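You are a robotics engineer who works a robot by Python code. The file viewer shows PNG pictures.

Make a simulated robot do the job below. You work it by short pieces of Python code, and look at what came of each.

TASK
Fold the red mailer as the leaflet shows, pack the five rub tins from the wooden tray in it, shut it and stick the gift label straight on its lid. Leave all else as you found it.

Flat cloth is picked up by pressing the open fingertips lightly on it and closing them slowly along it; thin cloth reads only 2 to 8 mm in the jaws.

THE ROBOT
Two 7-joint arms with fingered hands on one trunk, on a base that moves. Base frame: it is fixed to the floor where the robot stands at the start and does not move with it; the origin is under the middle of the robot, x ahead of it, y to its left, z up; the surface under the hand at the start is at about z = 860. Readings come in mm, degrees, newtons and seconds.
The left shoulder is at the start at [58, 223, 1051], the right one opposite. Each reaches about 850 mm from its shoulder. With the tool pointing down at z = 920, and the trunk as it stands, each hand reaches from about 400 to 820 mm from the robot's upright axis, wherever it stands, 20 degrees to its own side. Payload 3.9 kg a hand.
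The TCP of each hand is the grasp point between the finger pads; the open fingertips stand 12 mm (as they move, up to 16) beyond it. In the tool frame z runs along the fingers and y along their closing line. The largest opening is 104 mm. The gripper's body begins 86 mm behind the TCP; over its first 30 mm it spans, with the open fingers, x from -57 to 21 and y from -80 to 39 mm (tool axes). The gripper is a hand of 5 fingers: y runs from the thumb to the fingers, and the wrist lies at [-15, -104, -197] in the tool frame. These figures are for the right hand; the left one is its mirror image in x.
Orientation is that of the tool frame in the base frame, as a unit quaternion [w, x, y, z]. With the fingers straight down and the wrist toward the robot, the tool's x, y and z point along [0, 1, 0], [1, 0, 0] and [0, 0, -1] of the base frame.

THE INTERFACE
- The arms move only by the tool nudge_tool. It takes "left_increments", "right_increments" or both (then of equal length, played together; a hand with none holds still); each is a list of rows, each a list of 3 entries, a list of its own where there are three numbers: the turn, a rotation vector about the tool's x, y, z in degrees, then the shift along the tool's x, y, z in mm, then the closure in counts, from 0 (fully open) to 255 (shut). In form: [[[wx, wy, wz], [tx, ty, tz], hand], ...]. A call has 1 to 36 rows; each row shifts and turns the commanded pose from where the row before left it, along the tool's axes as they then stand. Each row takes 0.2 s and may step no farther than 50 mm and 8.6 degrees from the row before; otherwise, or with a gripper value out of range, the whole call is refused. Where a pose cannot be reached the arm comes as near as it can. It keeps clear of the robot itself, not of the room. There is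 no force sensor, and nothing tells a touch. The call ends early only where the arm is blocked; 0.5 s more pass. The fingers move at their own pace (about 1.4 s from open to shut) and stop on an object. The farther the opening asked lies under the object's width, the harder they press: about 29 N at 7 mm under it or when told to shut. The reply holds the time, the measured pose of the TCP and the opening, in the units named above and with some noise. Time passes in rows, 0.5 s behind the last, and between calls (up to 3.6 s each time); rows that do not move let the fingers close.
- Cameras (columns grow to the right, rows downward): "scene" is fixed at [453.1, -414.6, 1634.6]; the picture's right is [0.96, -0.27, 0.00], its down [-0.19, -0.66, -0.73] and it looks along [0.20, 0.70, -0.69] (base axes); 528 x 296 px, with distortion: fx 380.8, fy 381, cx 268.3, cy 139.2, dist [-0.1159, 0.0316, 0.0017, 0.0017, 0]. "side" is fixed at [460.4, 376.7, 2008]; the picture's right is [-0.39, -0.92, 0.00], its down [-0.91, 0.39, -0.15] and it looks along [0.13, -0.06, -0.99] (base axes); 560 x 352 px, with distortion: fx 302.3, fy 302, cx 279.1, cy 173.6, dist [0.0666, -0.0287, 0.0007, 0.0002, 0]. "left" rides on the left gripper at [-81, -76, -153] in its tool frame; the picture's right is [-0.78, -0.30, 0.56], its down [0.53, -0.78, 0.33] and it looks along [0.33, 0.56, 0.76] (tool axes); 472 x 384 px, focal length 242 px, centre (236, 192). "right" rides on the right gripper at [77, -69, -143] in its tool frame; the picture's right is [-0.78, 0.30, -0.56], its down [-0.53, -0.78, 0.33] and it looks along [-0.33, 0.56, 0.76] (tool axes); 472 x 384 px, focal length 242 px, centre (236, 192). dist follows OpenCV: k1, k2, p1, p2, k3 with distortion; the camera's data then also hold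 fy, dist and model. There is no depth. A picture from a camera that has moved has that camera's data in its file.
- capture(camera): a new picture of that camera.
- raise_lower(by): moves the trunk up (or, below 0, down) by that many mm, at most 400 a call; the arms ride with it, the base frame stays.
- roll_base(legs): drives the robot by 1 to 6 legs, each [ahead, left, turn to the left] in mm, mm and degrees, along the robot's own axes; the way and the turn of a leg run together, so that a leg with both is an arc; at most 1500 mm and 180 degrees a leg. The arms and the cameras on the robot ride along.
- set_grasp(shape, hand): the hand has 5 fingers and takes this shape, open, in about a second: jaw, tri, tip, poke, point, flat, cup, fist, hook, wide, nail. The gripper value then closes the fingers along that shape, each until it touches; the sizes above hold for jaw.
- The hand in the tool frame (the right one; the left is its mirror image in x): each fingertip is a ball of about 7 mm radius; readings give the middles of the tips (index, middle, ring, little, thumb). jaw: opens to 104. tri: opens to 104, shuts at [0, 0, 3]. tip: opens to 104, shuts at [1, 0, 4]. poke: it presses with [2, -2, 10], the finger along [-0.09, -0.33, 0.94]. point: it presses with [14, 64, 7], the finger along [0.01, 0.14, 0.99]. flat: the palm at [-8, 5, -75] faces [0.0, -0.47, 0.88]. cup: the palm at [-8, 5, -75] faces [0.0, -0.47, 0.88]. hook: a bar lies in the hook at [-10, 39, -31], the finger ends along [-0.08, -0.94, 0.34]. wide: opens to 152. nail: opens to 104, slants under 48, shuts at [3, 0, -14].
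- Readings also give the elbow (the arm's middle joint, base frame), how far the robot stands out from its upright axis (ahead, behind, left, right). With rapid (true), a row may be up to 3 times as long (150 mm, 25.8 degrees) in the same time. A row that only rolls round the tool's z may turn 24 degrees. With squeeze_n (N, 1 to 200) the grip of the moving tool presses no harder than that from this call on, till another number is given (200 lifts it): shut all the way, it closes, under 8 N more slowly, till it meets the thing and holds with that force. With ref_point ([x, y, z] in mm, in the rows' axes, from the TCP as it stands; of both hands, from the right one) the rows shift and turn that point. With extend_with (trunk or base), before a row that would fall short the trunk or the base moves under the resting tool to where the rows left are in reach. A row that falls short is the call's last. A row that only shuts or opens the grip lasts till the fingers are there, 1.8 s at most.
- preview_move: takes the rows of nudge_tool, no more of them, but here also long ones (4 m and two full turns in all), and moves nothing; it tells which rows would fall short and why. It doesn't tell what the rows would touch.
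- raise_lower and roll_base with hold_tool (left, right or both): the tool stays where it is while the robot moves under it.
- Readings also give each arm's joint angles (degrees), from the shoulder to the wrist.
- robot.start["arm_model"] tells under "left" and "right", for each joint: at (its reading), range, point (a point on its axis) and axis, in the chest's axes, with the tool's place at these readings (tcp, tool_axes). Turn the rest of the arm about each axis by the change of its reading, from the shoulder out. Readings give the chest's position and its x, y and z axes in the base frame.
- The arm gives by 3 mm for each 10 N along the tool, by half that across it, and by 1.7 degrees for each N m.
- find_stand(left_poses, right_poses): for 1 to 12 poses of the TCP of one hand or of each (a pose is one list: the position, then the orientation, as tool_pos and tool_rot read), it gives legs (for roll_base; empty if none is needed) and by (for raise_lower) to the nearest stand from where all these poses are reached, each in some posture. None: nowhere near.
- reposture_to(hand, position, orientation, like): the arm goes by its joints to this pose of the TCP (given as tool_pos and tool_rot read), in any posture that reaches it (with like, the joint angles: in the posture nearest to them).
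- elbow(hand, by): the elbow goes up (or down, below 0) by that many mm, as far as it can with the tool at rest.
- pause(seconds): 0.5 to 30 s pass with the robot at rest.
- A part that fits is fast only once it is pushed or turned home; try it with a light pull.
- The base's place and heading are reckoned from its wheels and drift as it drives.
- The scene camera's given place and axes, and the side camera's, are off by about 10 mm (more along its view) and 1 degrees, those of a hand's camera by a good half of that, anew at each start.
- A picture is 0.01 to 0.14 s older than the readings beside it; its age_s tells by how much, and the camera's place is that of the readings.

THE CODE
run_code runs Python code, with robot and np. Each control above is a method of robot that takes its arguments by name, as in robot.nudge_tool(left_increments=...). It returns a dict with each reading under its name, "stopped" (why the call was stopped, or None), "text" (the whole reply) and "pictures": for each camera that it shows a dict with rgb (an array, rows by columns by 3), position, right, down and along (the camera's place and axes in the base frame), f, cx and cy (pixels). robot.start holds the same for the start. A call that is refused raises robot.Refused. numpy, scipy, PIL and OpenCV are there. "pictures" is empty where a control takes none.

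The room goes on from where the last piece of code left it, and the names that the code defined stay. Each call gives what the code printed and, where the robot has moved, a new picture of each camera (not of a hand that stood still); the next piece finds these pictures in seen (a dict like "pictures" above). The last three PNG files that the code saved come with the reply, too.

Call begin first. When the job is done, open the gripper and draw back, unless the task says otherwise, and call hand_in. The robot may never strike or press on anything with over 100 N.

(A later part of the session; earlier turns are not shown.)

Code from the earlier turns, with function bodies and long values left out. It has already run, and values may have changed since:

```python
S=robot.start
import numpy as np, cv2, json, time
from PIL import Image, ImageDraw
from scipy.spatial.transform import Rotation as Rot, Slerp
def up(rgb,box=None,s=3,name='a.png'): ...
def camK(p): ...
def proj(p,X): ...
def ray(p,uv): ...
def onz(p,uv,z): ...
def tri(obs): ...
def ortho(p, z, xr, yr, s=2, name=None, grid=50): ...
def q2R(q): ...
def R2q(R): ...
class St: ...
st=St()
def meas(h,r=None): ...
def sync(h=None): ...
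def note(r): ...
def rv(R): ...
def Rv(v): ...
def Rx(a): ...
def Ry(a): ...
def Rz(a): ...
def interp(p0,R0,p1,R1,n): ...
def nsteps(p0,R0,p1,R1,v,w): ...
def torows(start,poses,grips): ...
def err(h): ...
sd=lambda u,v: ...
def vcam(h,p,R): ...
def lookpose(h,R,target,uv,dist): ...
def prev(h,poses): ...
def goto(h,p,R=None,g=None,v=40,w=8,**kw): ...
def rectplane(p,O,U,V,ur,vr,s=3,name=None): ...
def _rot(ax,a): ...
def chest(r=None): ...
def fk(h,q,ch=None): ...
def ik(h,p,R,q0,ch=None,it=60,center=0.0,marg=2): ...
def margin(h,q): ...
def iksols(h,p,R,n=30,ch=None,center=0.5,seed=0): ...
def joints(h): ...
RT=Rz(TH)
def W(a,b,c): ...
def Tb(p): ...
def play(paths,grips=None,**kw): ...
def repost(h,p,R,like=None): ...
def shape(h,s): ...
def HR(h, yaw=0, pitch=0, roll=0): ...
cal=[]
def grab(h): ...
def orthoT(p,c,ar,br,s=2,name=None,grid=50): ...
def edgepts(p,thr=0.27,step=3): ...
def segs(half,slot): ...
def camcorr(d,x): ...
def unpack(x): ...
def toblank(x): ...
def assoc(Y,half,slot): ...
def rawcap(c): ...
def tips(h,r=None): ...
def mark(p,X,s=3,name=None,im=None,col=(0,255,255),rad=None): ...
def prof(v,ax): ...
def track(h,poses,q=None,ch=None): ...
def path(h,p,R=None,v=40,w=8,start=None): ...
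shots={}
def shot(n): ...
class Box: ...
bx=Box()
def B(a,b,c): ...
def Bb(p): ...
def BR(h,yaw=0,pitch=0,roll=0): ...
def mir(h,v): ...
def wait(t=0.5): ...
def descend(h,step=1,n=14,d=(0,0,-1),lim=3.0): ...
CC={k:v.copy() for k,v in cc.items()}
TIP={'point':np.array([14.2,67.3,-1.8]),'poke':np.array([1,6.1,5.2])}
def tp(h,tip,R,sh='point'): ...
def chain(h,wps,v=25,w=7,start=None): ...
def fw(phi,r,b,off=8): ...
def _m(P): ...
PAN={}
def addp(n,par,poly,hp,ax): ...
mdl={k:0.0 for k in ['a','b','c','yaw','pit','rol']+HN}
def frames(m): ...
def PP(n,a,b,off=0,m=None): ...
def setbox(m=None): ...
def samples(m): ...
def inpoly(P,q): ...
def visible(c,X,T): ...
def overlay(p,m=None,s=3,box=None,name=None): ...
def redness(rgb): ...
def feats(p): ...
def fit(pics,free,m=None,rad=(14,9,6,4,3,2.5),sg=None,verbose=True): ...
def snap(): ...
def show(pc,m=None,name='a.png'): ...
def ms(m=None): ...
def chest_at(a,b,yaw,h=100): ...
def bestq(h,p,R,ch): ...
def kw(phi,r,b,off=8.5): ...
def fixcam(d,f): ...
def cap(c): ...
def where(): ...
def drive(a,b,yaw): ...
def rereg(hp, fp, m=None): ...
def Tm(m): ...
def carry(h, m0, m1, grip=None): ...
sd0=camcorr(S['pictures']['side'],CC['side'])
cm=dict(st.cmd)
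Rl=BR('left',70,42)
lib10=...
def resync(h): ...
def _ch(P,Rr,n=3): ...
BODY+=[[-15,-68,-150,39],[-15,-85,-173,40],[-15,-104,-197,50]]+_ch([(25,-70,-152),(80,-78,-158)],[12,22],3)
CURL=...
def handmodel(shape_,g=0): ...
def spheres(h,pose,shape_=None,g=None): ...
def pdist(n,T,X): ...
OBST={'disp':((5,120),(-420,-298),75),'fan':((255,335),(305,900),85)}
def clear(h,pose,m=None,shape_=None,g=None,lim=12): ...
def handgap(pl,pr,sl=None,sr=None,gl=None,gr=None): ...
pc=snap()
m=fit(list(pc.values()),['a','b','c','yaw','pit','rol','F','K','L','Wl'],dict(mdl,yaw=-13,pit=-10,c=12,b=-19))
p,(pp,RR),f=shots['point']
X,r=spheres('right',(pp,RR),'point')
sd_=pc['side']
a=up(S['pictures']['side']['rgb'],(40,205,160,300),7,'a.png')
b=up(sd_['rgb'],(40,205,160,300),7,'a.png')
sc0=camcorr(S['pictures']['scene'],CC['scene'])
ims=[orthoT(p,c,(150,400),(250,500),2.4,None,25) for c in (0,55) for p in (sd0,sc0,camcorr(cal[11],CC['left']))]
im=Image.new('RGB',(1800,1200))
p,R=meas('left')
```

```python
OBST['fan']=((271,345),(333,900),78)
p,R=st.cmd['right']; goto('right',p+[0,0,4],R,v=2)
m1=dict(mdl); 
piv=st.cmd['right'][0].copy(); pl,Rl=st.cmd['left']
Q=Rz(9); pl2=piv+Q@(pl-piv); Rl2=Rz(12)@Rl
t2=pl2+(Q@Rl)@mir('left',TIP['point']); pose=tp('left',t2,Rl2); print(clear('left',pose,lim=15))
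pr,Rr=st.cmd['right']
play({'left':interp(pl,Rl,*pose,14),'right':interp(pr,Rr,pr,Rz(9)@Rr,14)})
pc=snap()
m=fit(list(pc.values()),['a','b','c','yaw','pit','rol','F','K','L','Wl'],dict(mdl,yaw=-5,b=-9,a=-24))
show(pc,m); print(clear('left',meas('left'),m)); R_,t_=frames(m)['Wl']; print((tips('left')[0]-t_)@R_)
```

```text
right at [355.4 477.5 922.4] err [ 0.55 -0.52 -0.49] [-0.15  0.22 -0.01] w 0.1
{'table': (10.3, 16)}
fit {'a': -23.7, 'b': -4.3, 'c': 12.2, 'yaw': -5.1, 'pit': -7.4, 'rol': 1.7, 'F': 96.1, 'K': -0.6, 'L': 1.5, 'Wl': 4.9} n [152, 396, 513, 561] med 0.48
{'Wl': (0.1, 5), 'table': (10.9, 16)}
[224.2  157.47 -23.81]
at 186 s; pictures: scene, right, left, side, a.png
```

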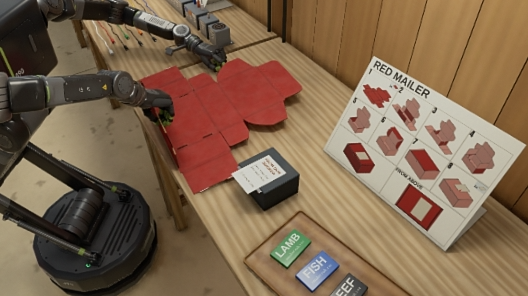

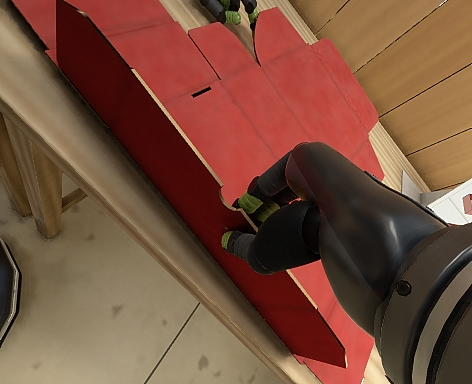

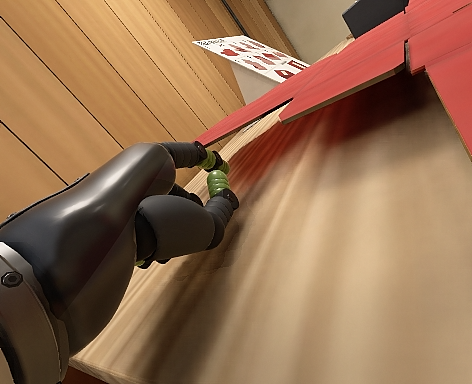

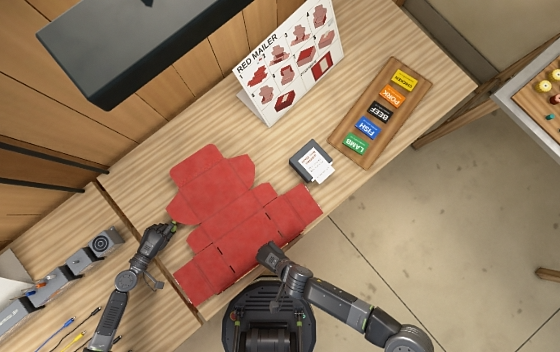

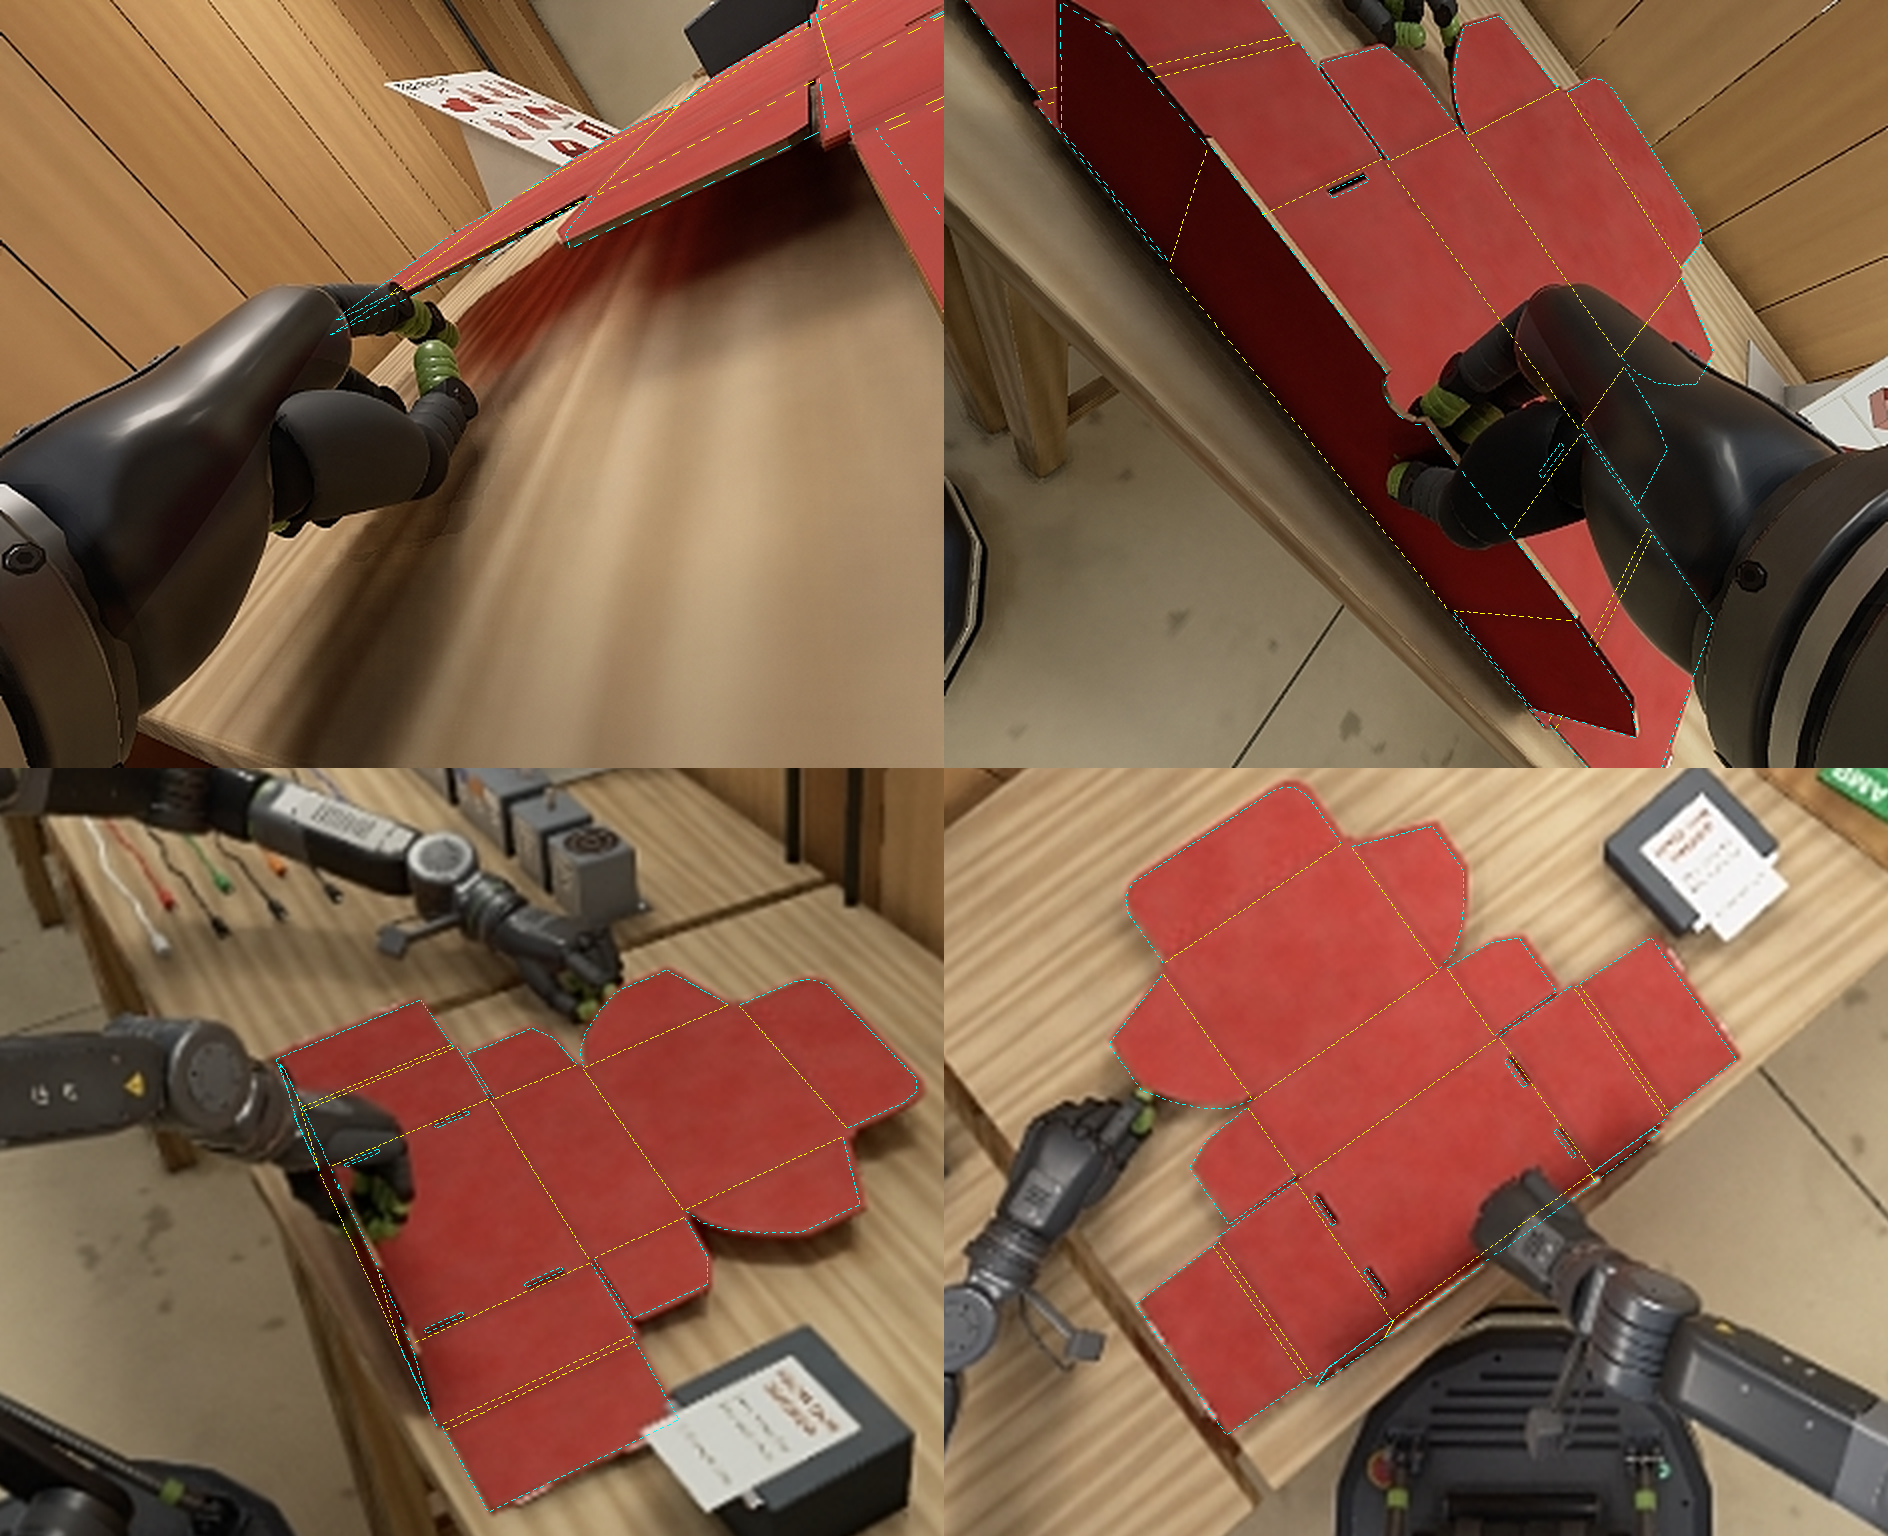

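```python
mdl.update(m); bx.o=W(m['a'],m['b'],2); bx.R=RT@Rz(m['yaw'])
X,r=spheres('left',st.cmd['left']); cpt=X[5]; loc=st.cmd['left'][1].T@(cpt-st.cmd['left'][0])
Rl=BR('left',64,52); pose=(cpt+[0,0,14]-Rl@loc,Rl); print(clear('left',pose,lim=15),Bb(cpt),Bb(pose[0]+Rl@mir('left',TIP['point'])))
print(Tb(pose[0]+Rl@[15,-104,-197]),Tb(pose[0]+Rl@[-80,-78,-158]))
```

```text
{'Wl': (-9.0, 7), 'table': (-11.7, 76)} [215.98 176.19  43.25] [226.06 154.77  46.41]
[150.3  381.01  38.33] [ 78.22 303.45  34.81]
at 186 s; pictures: none, as the robot has not moved
```

```python
Rl=BR('left',66,43); pose=(cpt+[0,0,12]-Rl@loc,Rl); print(clear('left',pose,lim=25))
pr,Rr=st.cmd['right']
play({'left':interp(*st.cmd['left'],*pose,6),'right':interp(pr,Rr,pr+[0,0,-3],Rr,6)})
goto('right',st.cmd['right'][0],None,g=150)
goto('right',st.cmd['right'][0]+[0,0,55],None,v=12)
goto('right',B(0,20,125),BR('right',8,8),g=255); wait(1)
pc=snap()
m=fit(list(pc.values()),['a','b','c','yaw','pit','rol','F','K','L','Wl'],dict(mdl,pit=-9))
show(pc,m); print(clear('left',meas('left'),m)); R_,t_=frames(m)['Wl']; print((tips('left')[0]-t_)@R_)
```

```text
{'Wl': (-8.7, 6), 'table': (17.8, 16)}
right at [353.2 477.5 919.1] err [-1.65 -0.52 -0.79] [-0.03  0.25 -0.08] w 41.0
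right at [354.8 479.1 975.3] err [-0.05  1.08  0.41] [-0.03  0.25 -0.08] w 42.2
right at [420.  544.7 986.7] err [ 0.64  1.44 -0.3 ] [ 0.38 -0.01 -0.21] w 12.8
fit {'a': -21.8, 'b': -17.2, 'c': 3.2, 'yaw': -11.0, 'pit': -1.0, 'rol': 0.8, 'F': 91.4, 'K': 25.3, 'L': -28.7, 'Wl': 16.2} n [135, 271, 470, 578] med 0.55
{}
[211.71 188.02 -24.22]
at 193 s; pictures: scene, right, left, side, a.png
```

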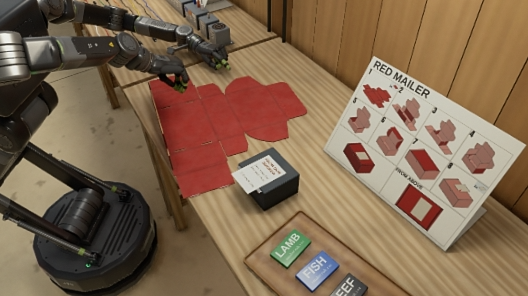

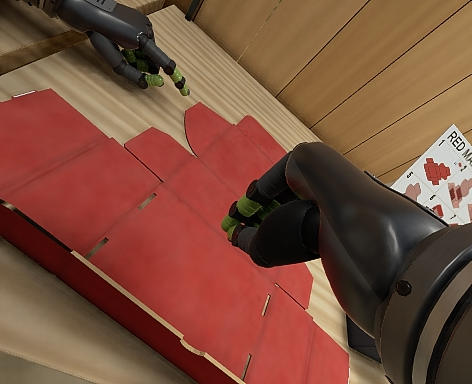

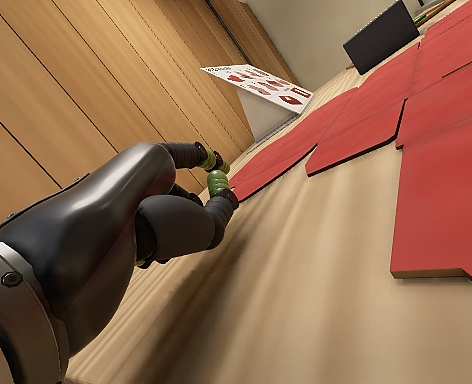

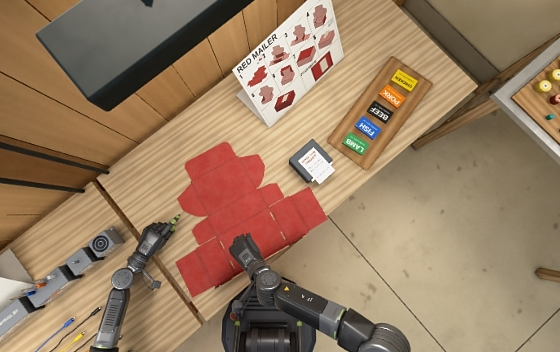

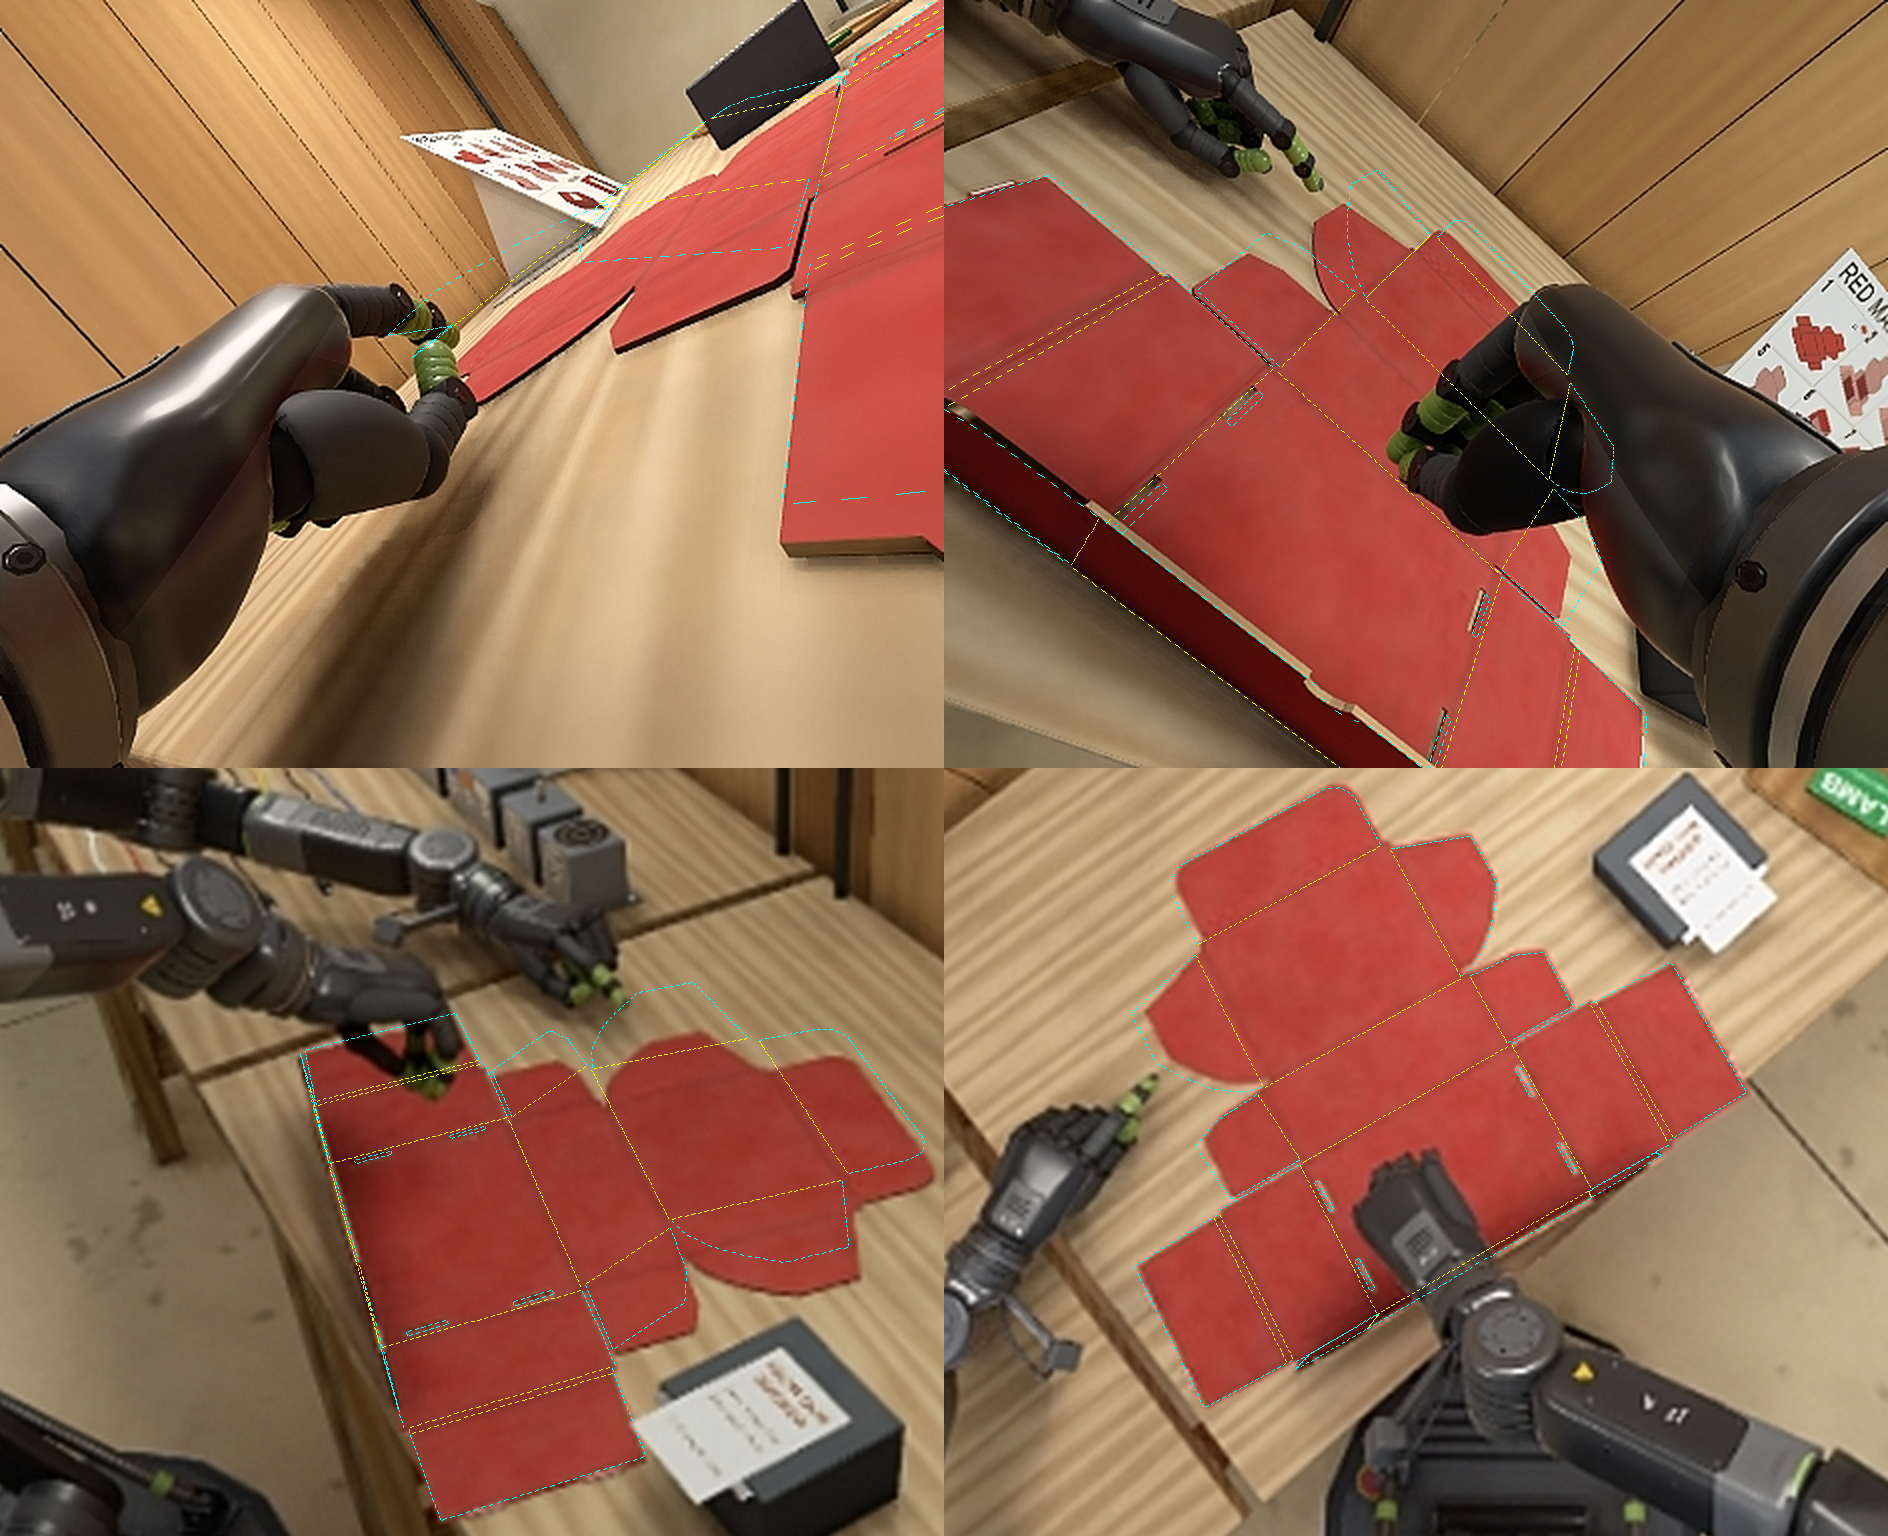

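```python
flat=dict(pit=0,rol=0,c=-0.5,K=0,L=0,Wl=0,Sl=0,Sr=0)
m=fit(list(pc.values()),['a','b','yaw','F'],dict(m,**flat)); mdl.update(m); setbox()
Rl=BR('left',55,10)
play({'left':chain('left',[(st.cmd['left'][0]+[0,0,40],st.cmd['left'][1]),tp('left',B(190,70,60),Rl),tp('left',B(190,70,14),Rl)],v=20),
      'right':chain('right',[(B(0,-20,110),BR('right',8,5)),(B(0,-20,18),BR('right',8,5))],v=15)})
play({'left':chain('left',[tp('left',B(190,70,7),Rl)],v=2),'right':chain('right',[(B(0,-20,10.5),BR('right',8,5))],v=2)})
print(err('left'),err('right'),Bb(tips('left'))[0],Bb(tips('right')))
m1=dict(mdl,a=-28,b=0,yaw=2)
gl,gr=st.cmd['left'],st.cmd['right']; L=[];Rr=[]
for k in range(1,17):
    mk={q:mdl[q]+(m1[q]-mdl[q])*k/16 for q in mdl}; L.append(carry('left',mdl,mk,gl)); Rr.append(carry('right',mdl,mk,gr))
play({'left':L,'right':Rr})
goto('left',st.cmd['left'][0]+[0,0,60],v=15)
pc=snap(); m=fit(list(pc.values()),['a','b','yaw','F'],m1); show(pc,m)
```

```text
fit {'a': -20.7, 'b': -16.4, 'yaw': -11.2, 'F': 90.2} n [237, 313, 594, 551] med 0.51
(array([-0.66,  0.64, -0.51]), array([-0.13,  0.18,  0.05])) (array([ 0.63, -0.3 ,  0.9 ]), array([ 0.02, -0.06,  0.14])) [190.74  71.94   6.26] [[  4.04 -13.82   7.67]
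 [  5.01 -31.76   8.53]
 [  7.68 -46.63  11.49]
 [  9.89 -61.98  24.94]
 [  0.39 -22.62  10.35]]
left at [531.1 704.5 917. ] err [-0.5   1.11 -1.11] [-0.15 -0.09 -0.09] w 96.1
fit {'a': -25.6, 'b': -14.9, 'yaw': -4.8, 'F': 90.0} n [69, 104, 262, 241] med 0.76
at 203 s; pictures: scene, right, left, side, a.png
```

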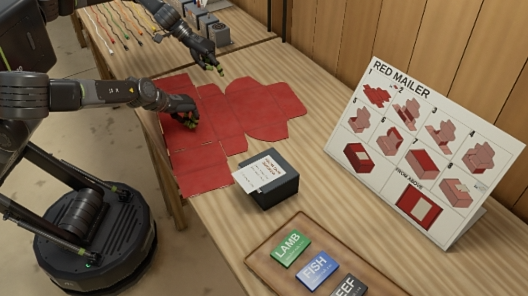

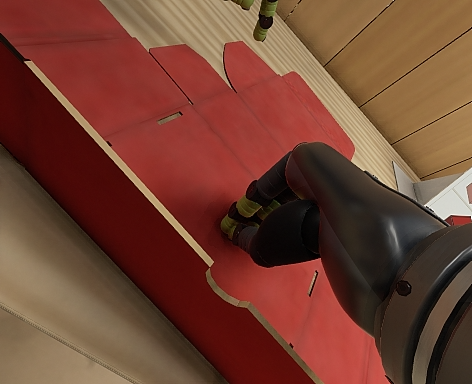

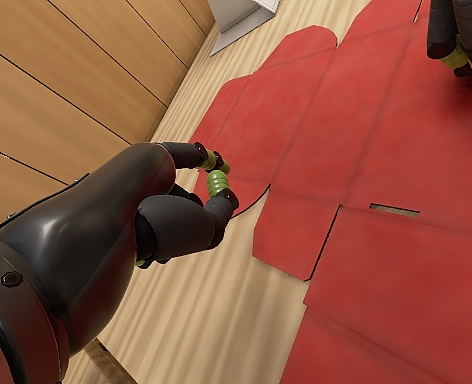

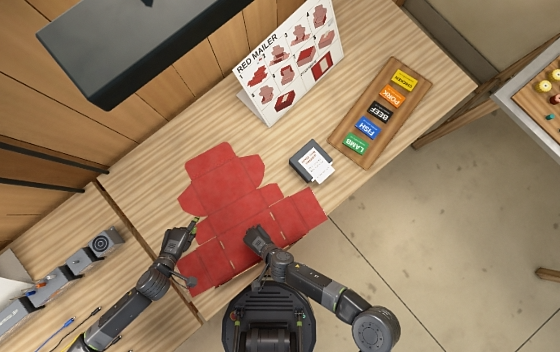

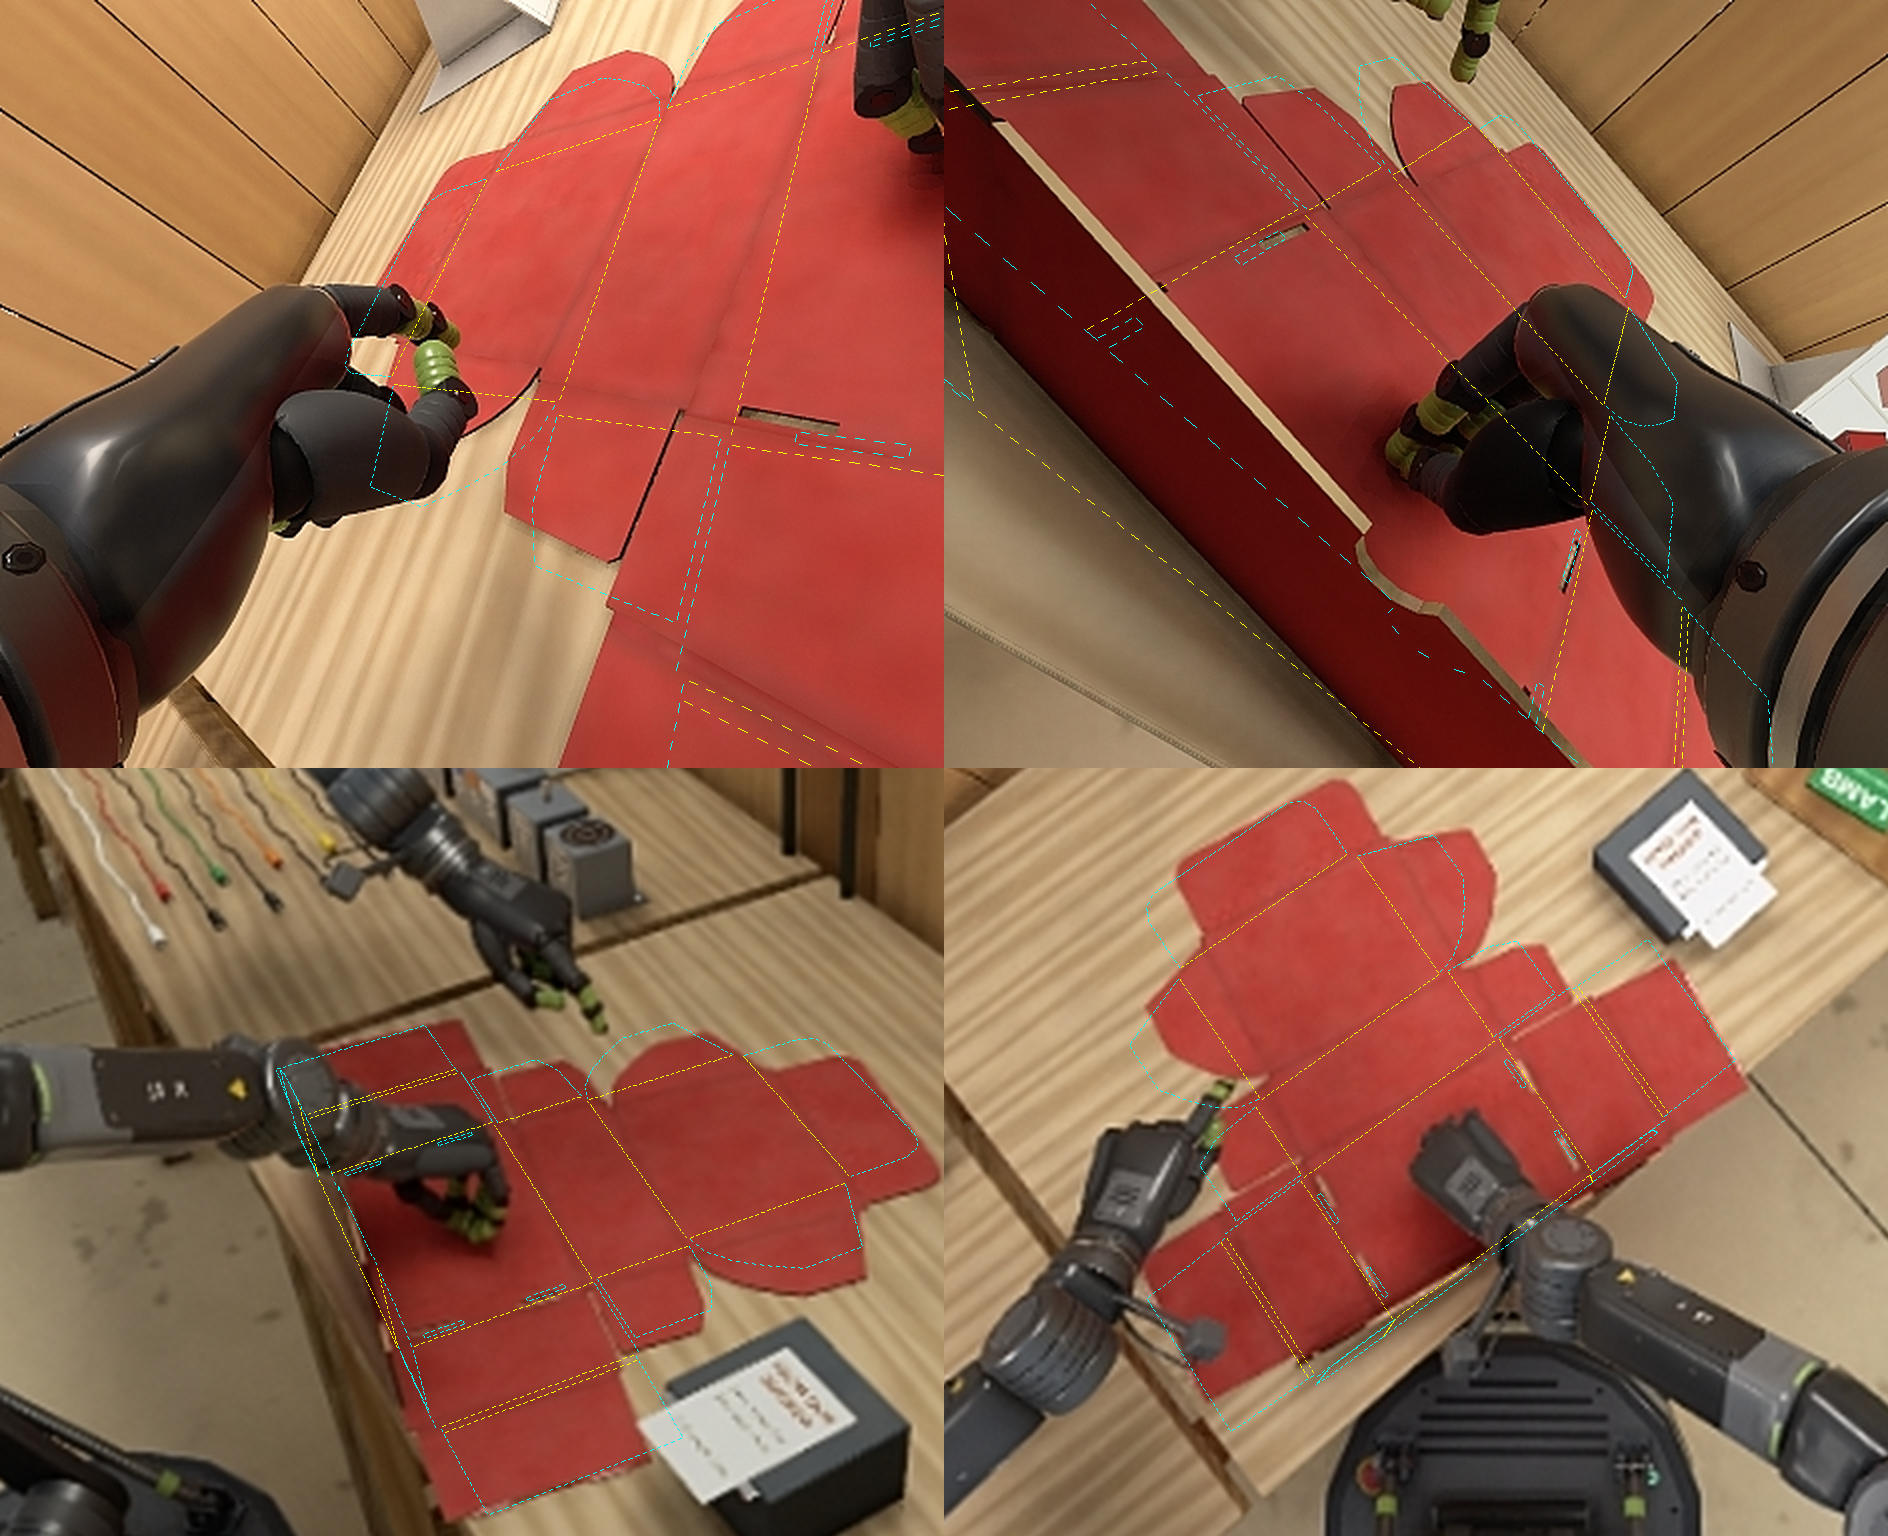

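```python
def descend(h,step=1,n=14,d=(0,0,-1),lim=3.0):
    d=np.array(d,float); f0=np.array(st.last[h+'_fingertips'])
    for i in range(n):
        p,R=st.cmd[h]; play({h:[(p+d*step,R)]*2}); e=err(h)[0]; f=np.array(st.last[h+'_fingertips'])-f0
        print(i,'cmd',Bb(st.cmd[h][0]),'e',e,'tipz',Bb(tips(h))[[0,4],2],'df',f[0],f[4])
        if -e@d>lim or np.abs(f).max()>5: break
descend('right',1.5,6,lim=2.6)
Rl=BR('left',55,10)
play({'left':chain('left',[tp('left',B(190,60,50),Rl),tp('left',B(190,60,9),Rl)],v=15)})
descend('left',1.5,7,lim=2.2)
```

```text
0 cmd [-5.79 -4.77  9.  ] e [2.78 0.21 2.  ] tipz [7.01 9.95] df [0. 0. 0.] [0. 0. 0.]
1 cmd [-5.79 -4.77  7.5 ] e [2.88 0.21 3.5 ] tipz [7.04 9.94] df [0. 0. 0.] [0. 0. 0.]
0 cmd [166.05 118.61  -3.39] e [-0.98  1.28  0.29] tipz [ 7.96 28.31] df [0. 0. 0.] [0. 0. 0.]
1 cmd [166.05 118.61  -4.89] e [-2.68  0.68 -0.51] tipz [ 5.22 26.07] df [-1.   1.3  0.8] [0. 0. 0.]
2 cmd [166.05 118.61  -6.39] e [-2.58  0.58  0.59] tipz [ 5.21 25.83] df [-1.   1.3  0.8] [0. 0. 0.]
3 cmd [166.05 118.61  -7.89] e [-0.98  0.28  1.59] tipz [ 4.82 25.4 ] df [-1.   1.3  0.8] [0. 0. 0.]
4 cmd [166.05 118.61  -9.39] e [-0.88  0.08  2.69] tipz [ 5.91 25.06] df [-0.7  1.8 -0.5] [0. 0. 0.]
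at 209 s; pictures: scene, left, side
```

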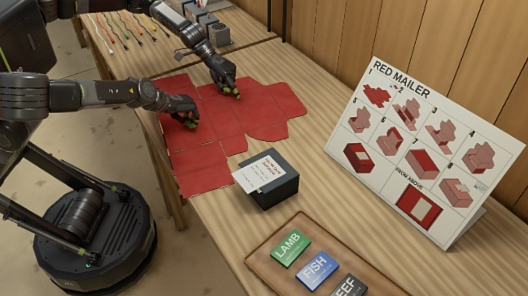

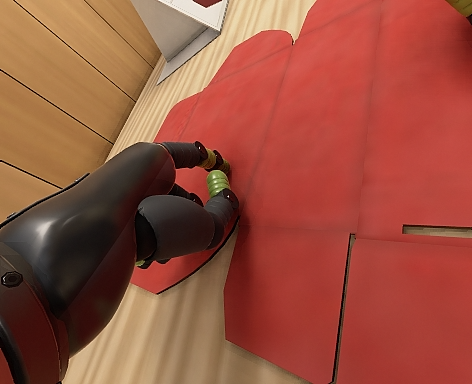

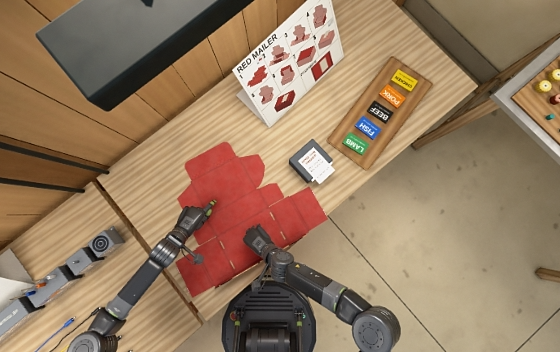

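```python
pc=snap(); m=fit(list(pc.values()),['a','b','yaw','F'],mdl); mdl.update(m)
m1=dict(mdl,a=-28,b=0,yaw=2)
gl,gr=st.cmd['left'],st.cmd['right']; L=[];Rr=[]
for k in range(1,17):
    mk={q:mdl[q]+(m1[q]-mdl[q])*k/16 for q in mdl}; L.append(carry('left',mdl,mk,gl)); Rr.append(carry('right',mdl,mk,gr))
play({'left':L,'right':Rr}); print(err('left'),err('right'))
goto('left',st.cmd['left'][0]+[0,0,60],v=15)
pc=snap()
for t in (0,.5,1): m=fit(list(pc.values()),['a','b','yaw','F'],{q:mdl[q]+(m1[q]-mdl[q])*t for q in mdl})
```

```text
fit {'a': -22.4, 'b': -18.7, 'yaw': -11.0, 'F': 90.1} n [157, 216, 482, 532] med 0.49
(array([ 1.17, -1.32,  2.09]), array([-0.64, -0.37, -0.23])) (array([ 3.38, -0.74,  4.9 ]), array([ 0.27, -0.34, -0.23]))
left at [533.5 697.6 911.5] err [-2.13  1.08 -1.11] [-0.13  0.41 -0.28] w 0.2
fit {'a': -25.6, 'b': -11.0, 'yaw': -10.2, 'F': 89.7} n [160, 281, 510, 539] med 0.51
fit {'a': -25.6, 'b': -11.0, 'yaw': -10.2, 'F': 89.7} n [160, 282, 509, 540] med 0.51
fit {'a': -24.8, 'b': -8.7, 'yaw': -8.4, 'F': 88.7} n [98, 163, 386, 360] med 0.63
at 214 s; pictures: scene, right, left, side
```

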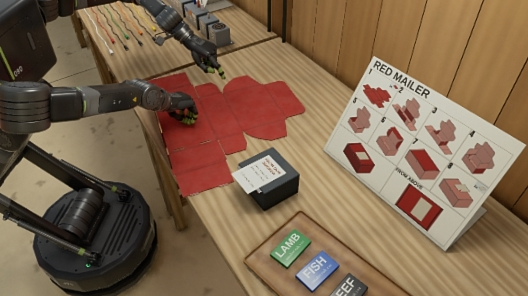

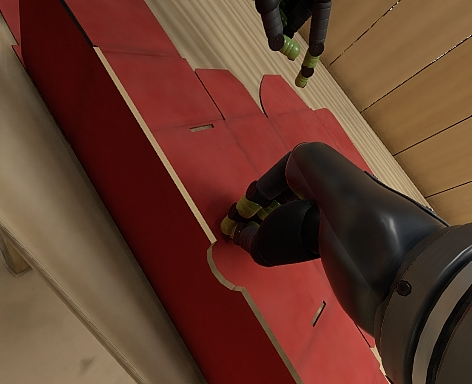

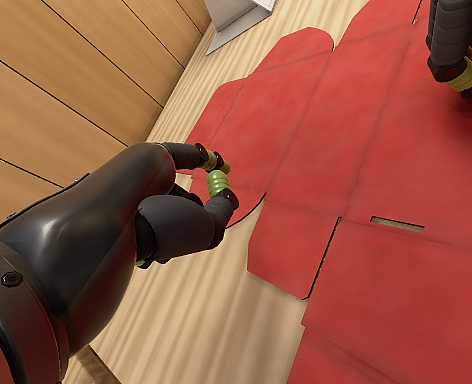

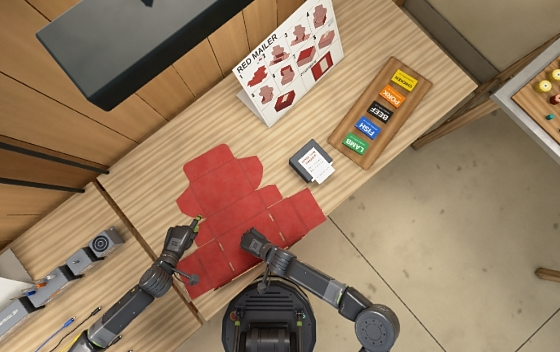

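```python
mdl.update(a=-25.6,b=-11,yaw=-10.2,F=90); setbox()
_hm=handmodel
def handmodel(shape_,g=0):
    if shape_=='nail' and g>=130:
        o=(170-g)*0.2
        return np.array(_ch([(3,-29,-88),(2,-43-o*.5,-50),(2,-46-o,-19),(2,-25-o,-15)],[15,11,9,6.5])+_ch([(10,29,-82),(6,50+o*.5,-41),(3,36+o,-18),(2,24+o,-14.5)],[10,9,8,6.5])+CURL+BODY,float)
    return _hm(shape_,g)
shape('left','nail')
Rl=BR('left',82,8)
TIP['nt']=np.array([2,-28,-15.])
p,R=tp('left',B(243,190,45),Rl,'nt'); print(track('left',path('left',p,R)),clear('left',(p,R),shape_='nail',g=150,lim=50))
goto('left',p,R,g=150,v=20); wait(0.5); print(st.last['left_fingertips'],st.last['left_gripper_width'])
TIP['nt']=mir('left',np.array(st.last['left_fingertips'][4]))
goto('left',*tp('left',B(243,188,11),Rl,'nt'),v=10)
descend('left',1.5,8,lim=1.8)
pc=snap(); m=fit(list(pc.values()),['a','b','yaw'],mdl); up(pc['left']['rgb'],(120,100,400,384),4,'a.png')
```

```text
left nail [[-0.6, 58.5, 1.4], [9.1, -4.4, -47.4], [24.1, -7.6, -56.8], [35.9, -9.0, -62.6], [-2.3, -53.0, 4.5]] 93.4
(np.float64(0.01138479725928648), 39.973976381146635, array([ 70.81,  35.94, -53.48,  41.97,  98.89, -65.43, -59.7 ])) {'Wl': (41.9, 9), 'table': (38.9, 6)}
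left at [648.7 709.6 895.4] err [-1.58  1.32 -0.64] [-0.38  0.35  0.13] w 45.5
[[-0.8, 28.0, -14.0], [8.6, -3.8, -47.5], [25.5, -6.6, -55.3], [36.1, -8.3, -62.5], [-1.3, -29.3, -15.2]] 42.9
left at [650.2 704.6 860.7] err [-0.01 -0.24 -1.33] [-0.38  0.35  0.24] w 42.9
0 cmd [248.62 157.35  -1.47] e [-0.01  0.36 -0.53] tipz [15.89  8.83] df [0. 0. 0.] [0. 0. 0.]
1 cmd [248.62 157.35  -2.97] e [-0.51  1.66 -1.13] tipz [13.74  6.8 ] df [0. 0. 0.] [0. 0. 0.]
2 cmd [248.62 157.35  -4.47] e [-0.31  1.56 -0.13] tipz [13.29  6.23] df [0. 0. 0.] [0. 0. 0.]
3 cmd [248.62 157.35  -5.97] e [0.09 1.26 0.07] tipz [11.89  5.02] df [0. 0. 0.] [-0.7  0.5  0.1]
4 cmd [248.62 157.35  -7.47] e [-0.41 -0.34  2.77] tipz [13.04  6.1 ] df [0. 0. 0.] [-0.2 -0.1  0.2]
fit {'a': -25.8, 'b': -9.7, 'yaw': -10.2} n [111, 287, 502, 555] med 0.53
at 222 s; pictures: scene, left, side, a.png
```

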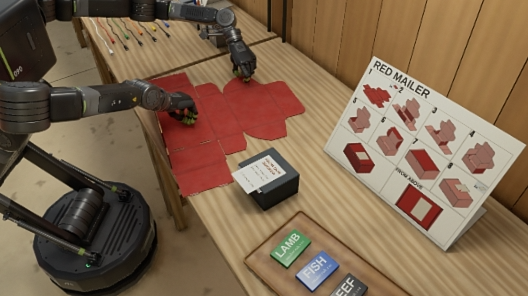

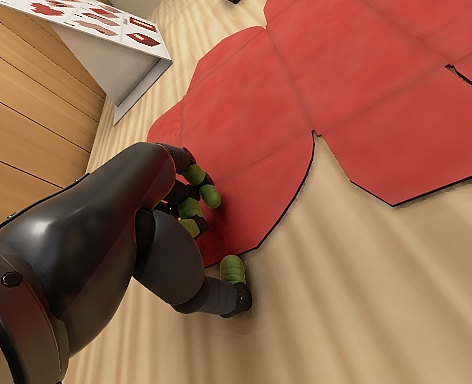

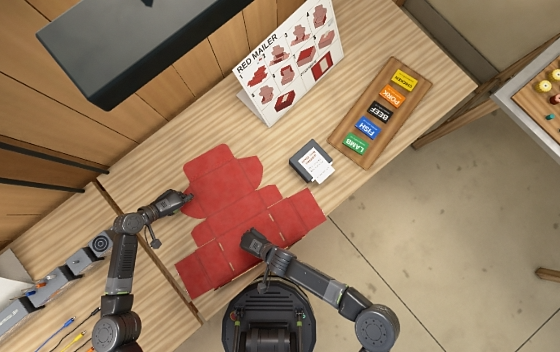

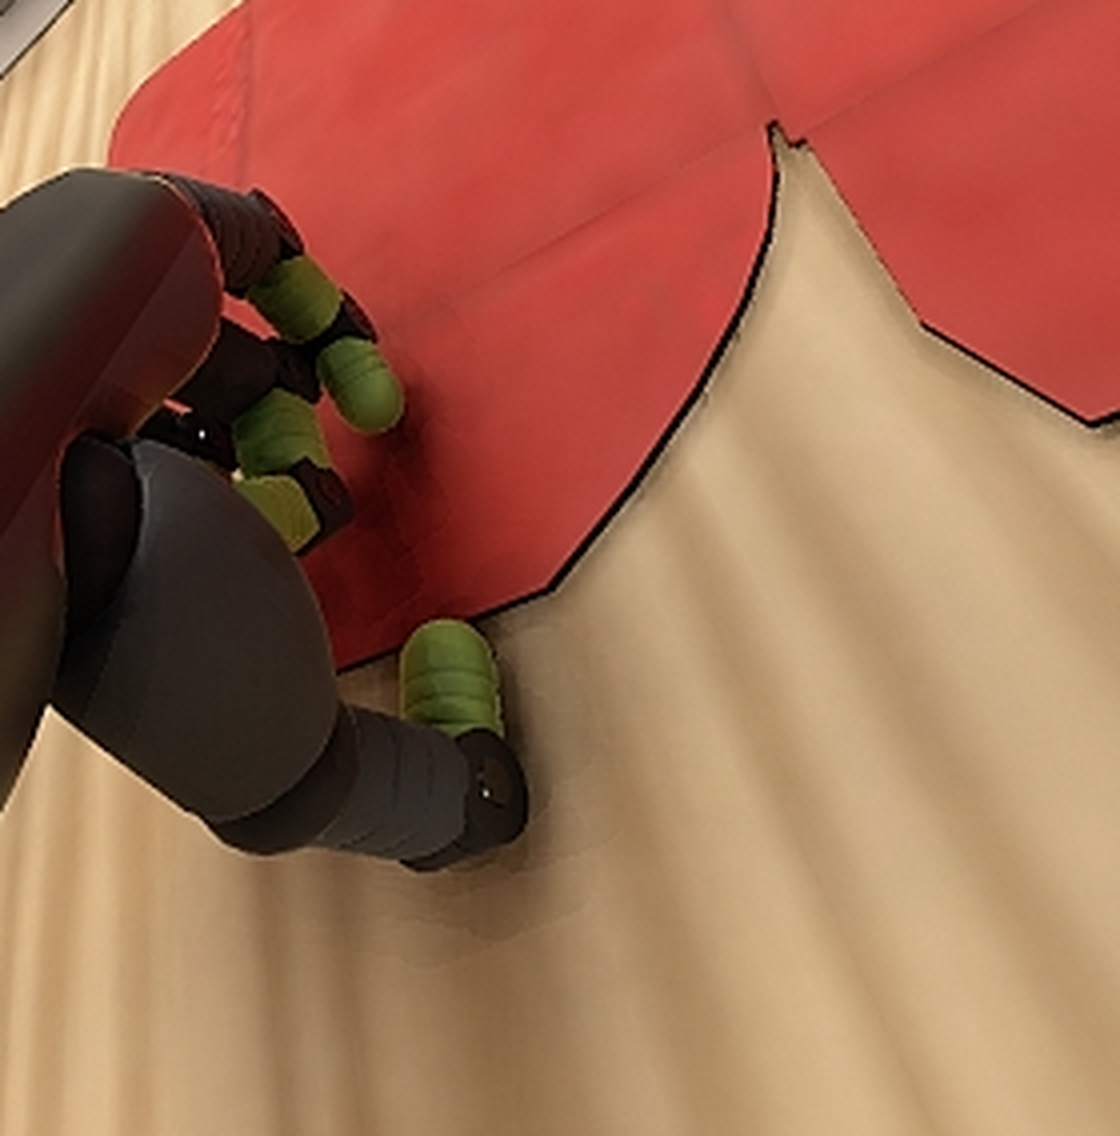

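```python
Rl=BR('left',82,4)
goto('left',*tp('left',B(243,188,7),Rl,'nt'),v=3,w=2)
descend('left',1.2,6,lim=1.5)
for i in range(5):
    p,R=st.cmd['left']; goto('left',p+bx.R@[0,-4,0],R,v=2); print('   ',Bb(tips('left'))[[0,4]].tolist(),st.last['left_fingertips'][4])
pc=snap(); m=fit(list(pc.values()),['a','b','yaw'],mdl); up(pc['left']['rgb'],(120,100,400,384),4,'a.png')
```

```text
left at [650.3 705.8 855.9] err [0.32 0.15 0.02] [-0.19  0.16 -0.1 ] w 42.7
0 cmd [248.5  158.19  -7.32] e [0.52 0.65 1.22] tipz [9.89 6.52] df [0. 0. 0.] [-0.4 -0.3  0.6]
1 cmd [248.5  158.19  -8.52] e [0.92 1.45 0.62] tipz [8.09 4.72] df [0. 0. 0.] [-0.4 -0.3  0.6]
2 cmd [248.5  158.19  -9.72] e [0.52 1.25 1.72] tipz [7.99 4.62] df [0. 0. 0.] [-0.4 -0.3  0.6]
left at [649.2 702.6 854.8] err [-1.3   0.92  2.52] [0.04 0.2  0.01] w 43.0
    [[250.660133777703, 128.39858588281928, 8.884252232489073], [242.55011436048488, 185.2369490851216, 5.66275358504265]] [-0.6, -29.4, -14.9]
left at [651.1 701.1 855.2] err [0.09 3.38 2.92] [0.17 0.1  0.01] w 42.8
    [[251.1565459316954, 126.3023744875613, 9.750095630233771], [244.21324437479748, 183.4784651382176, 6.113445881094321]] [-0.6, -29.4, -14.9]
left at [651.2 696.  855.8] err [-0.33  2.25  3.52] [-0.17  0.05 -0.1 ] w 42.5
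    [[250.54269316165644, 121.32753927393719, 10.513387635484262], [243.71444003072054, 178.49459050528296, 6.53303429783375]] [-0.6, -29.4, -14.9]
left at [651.4 693.9 854.5] err [-0.64  4.12  2.22] [-0.05  0.06 -0.23] w 43.3
    [[251.05998109995113, 118.09768666368663, 8.336328099238015], [243.70867662083296, 176.37047398497091, 5.29485144082514]] [-0.6, -29.4, -14.9]
left at [652.8 690.2 855.4] err [0.24 4.38 3.12] [ 0.06  0.08 -0.11] w 42.4
    [[252.46956876343444, 115.41845927266924, 9.502783977493207], [244.15674237841455, 173.22180127612577, 6.001274199703857]] [-0.9, -30.2, -14.7]
fit {'a': -28.1, 'b': -11.1, 'yaw': -12.6} n [91, 275, 503, 548] med 0.49
at 228 s; pictures: scene, left, side, a.png
```

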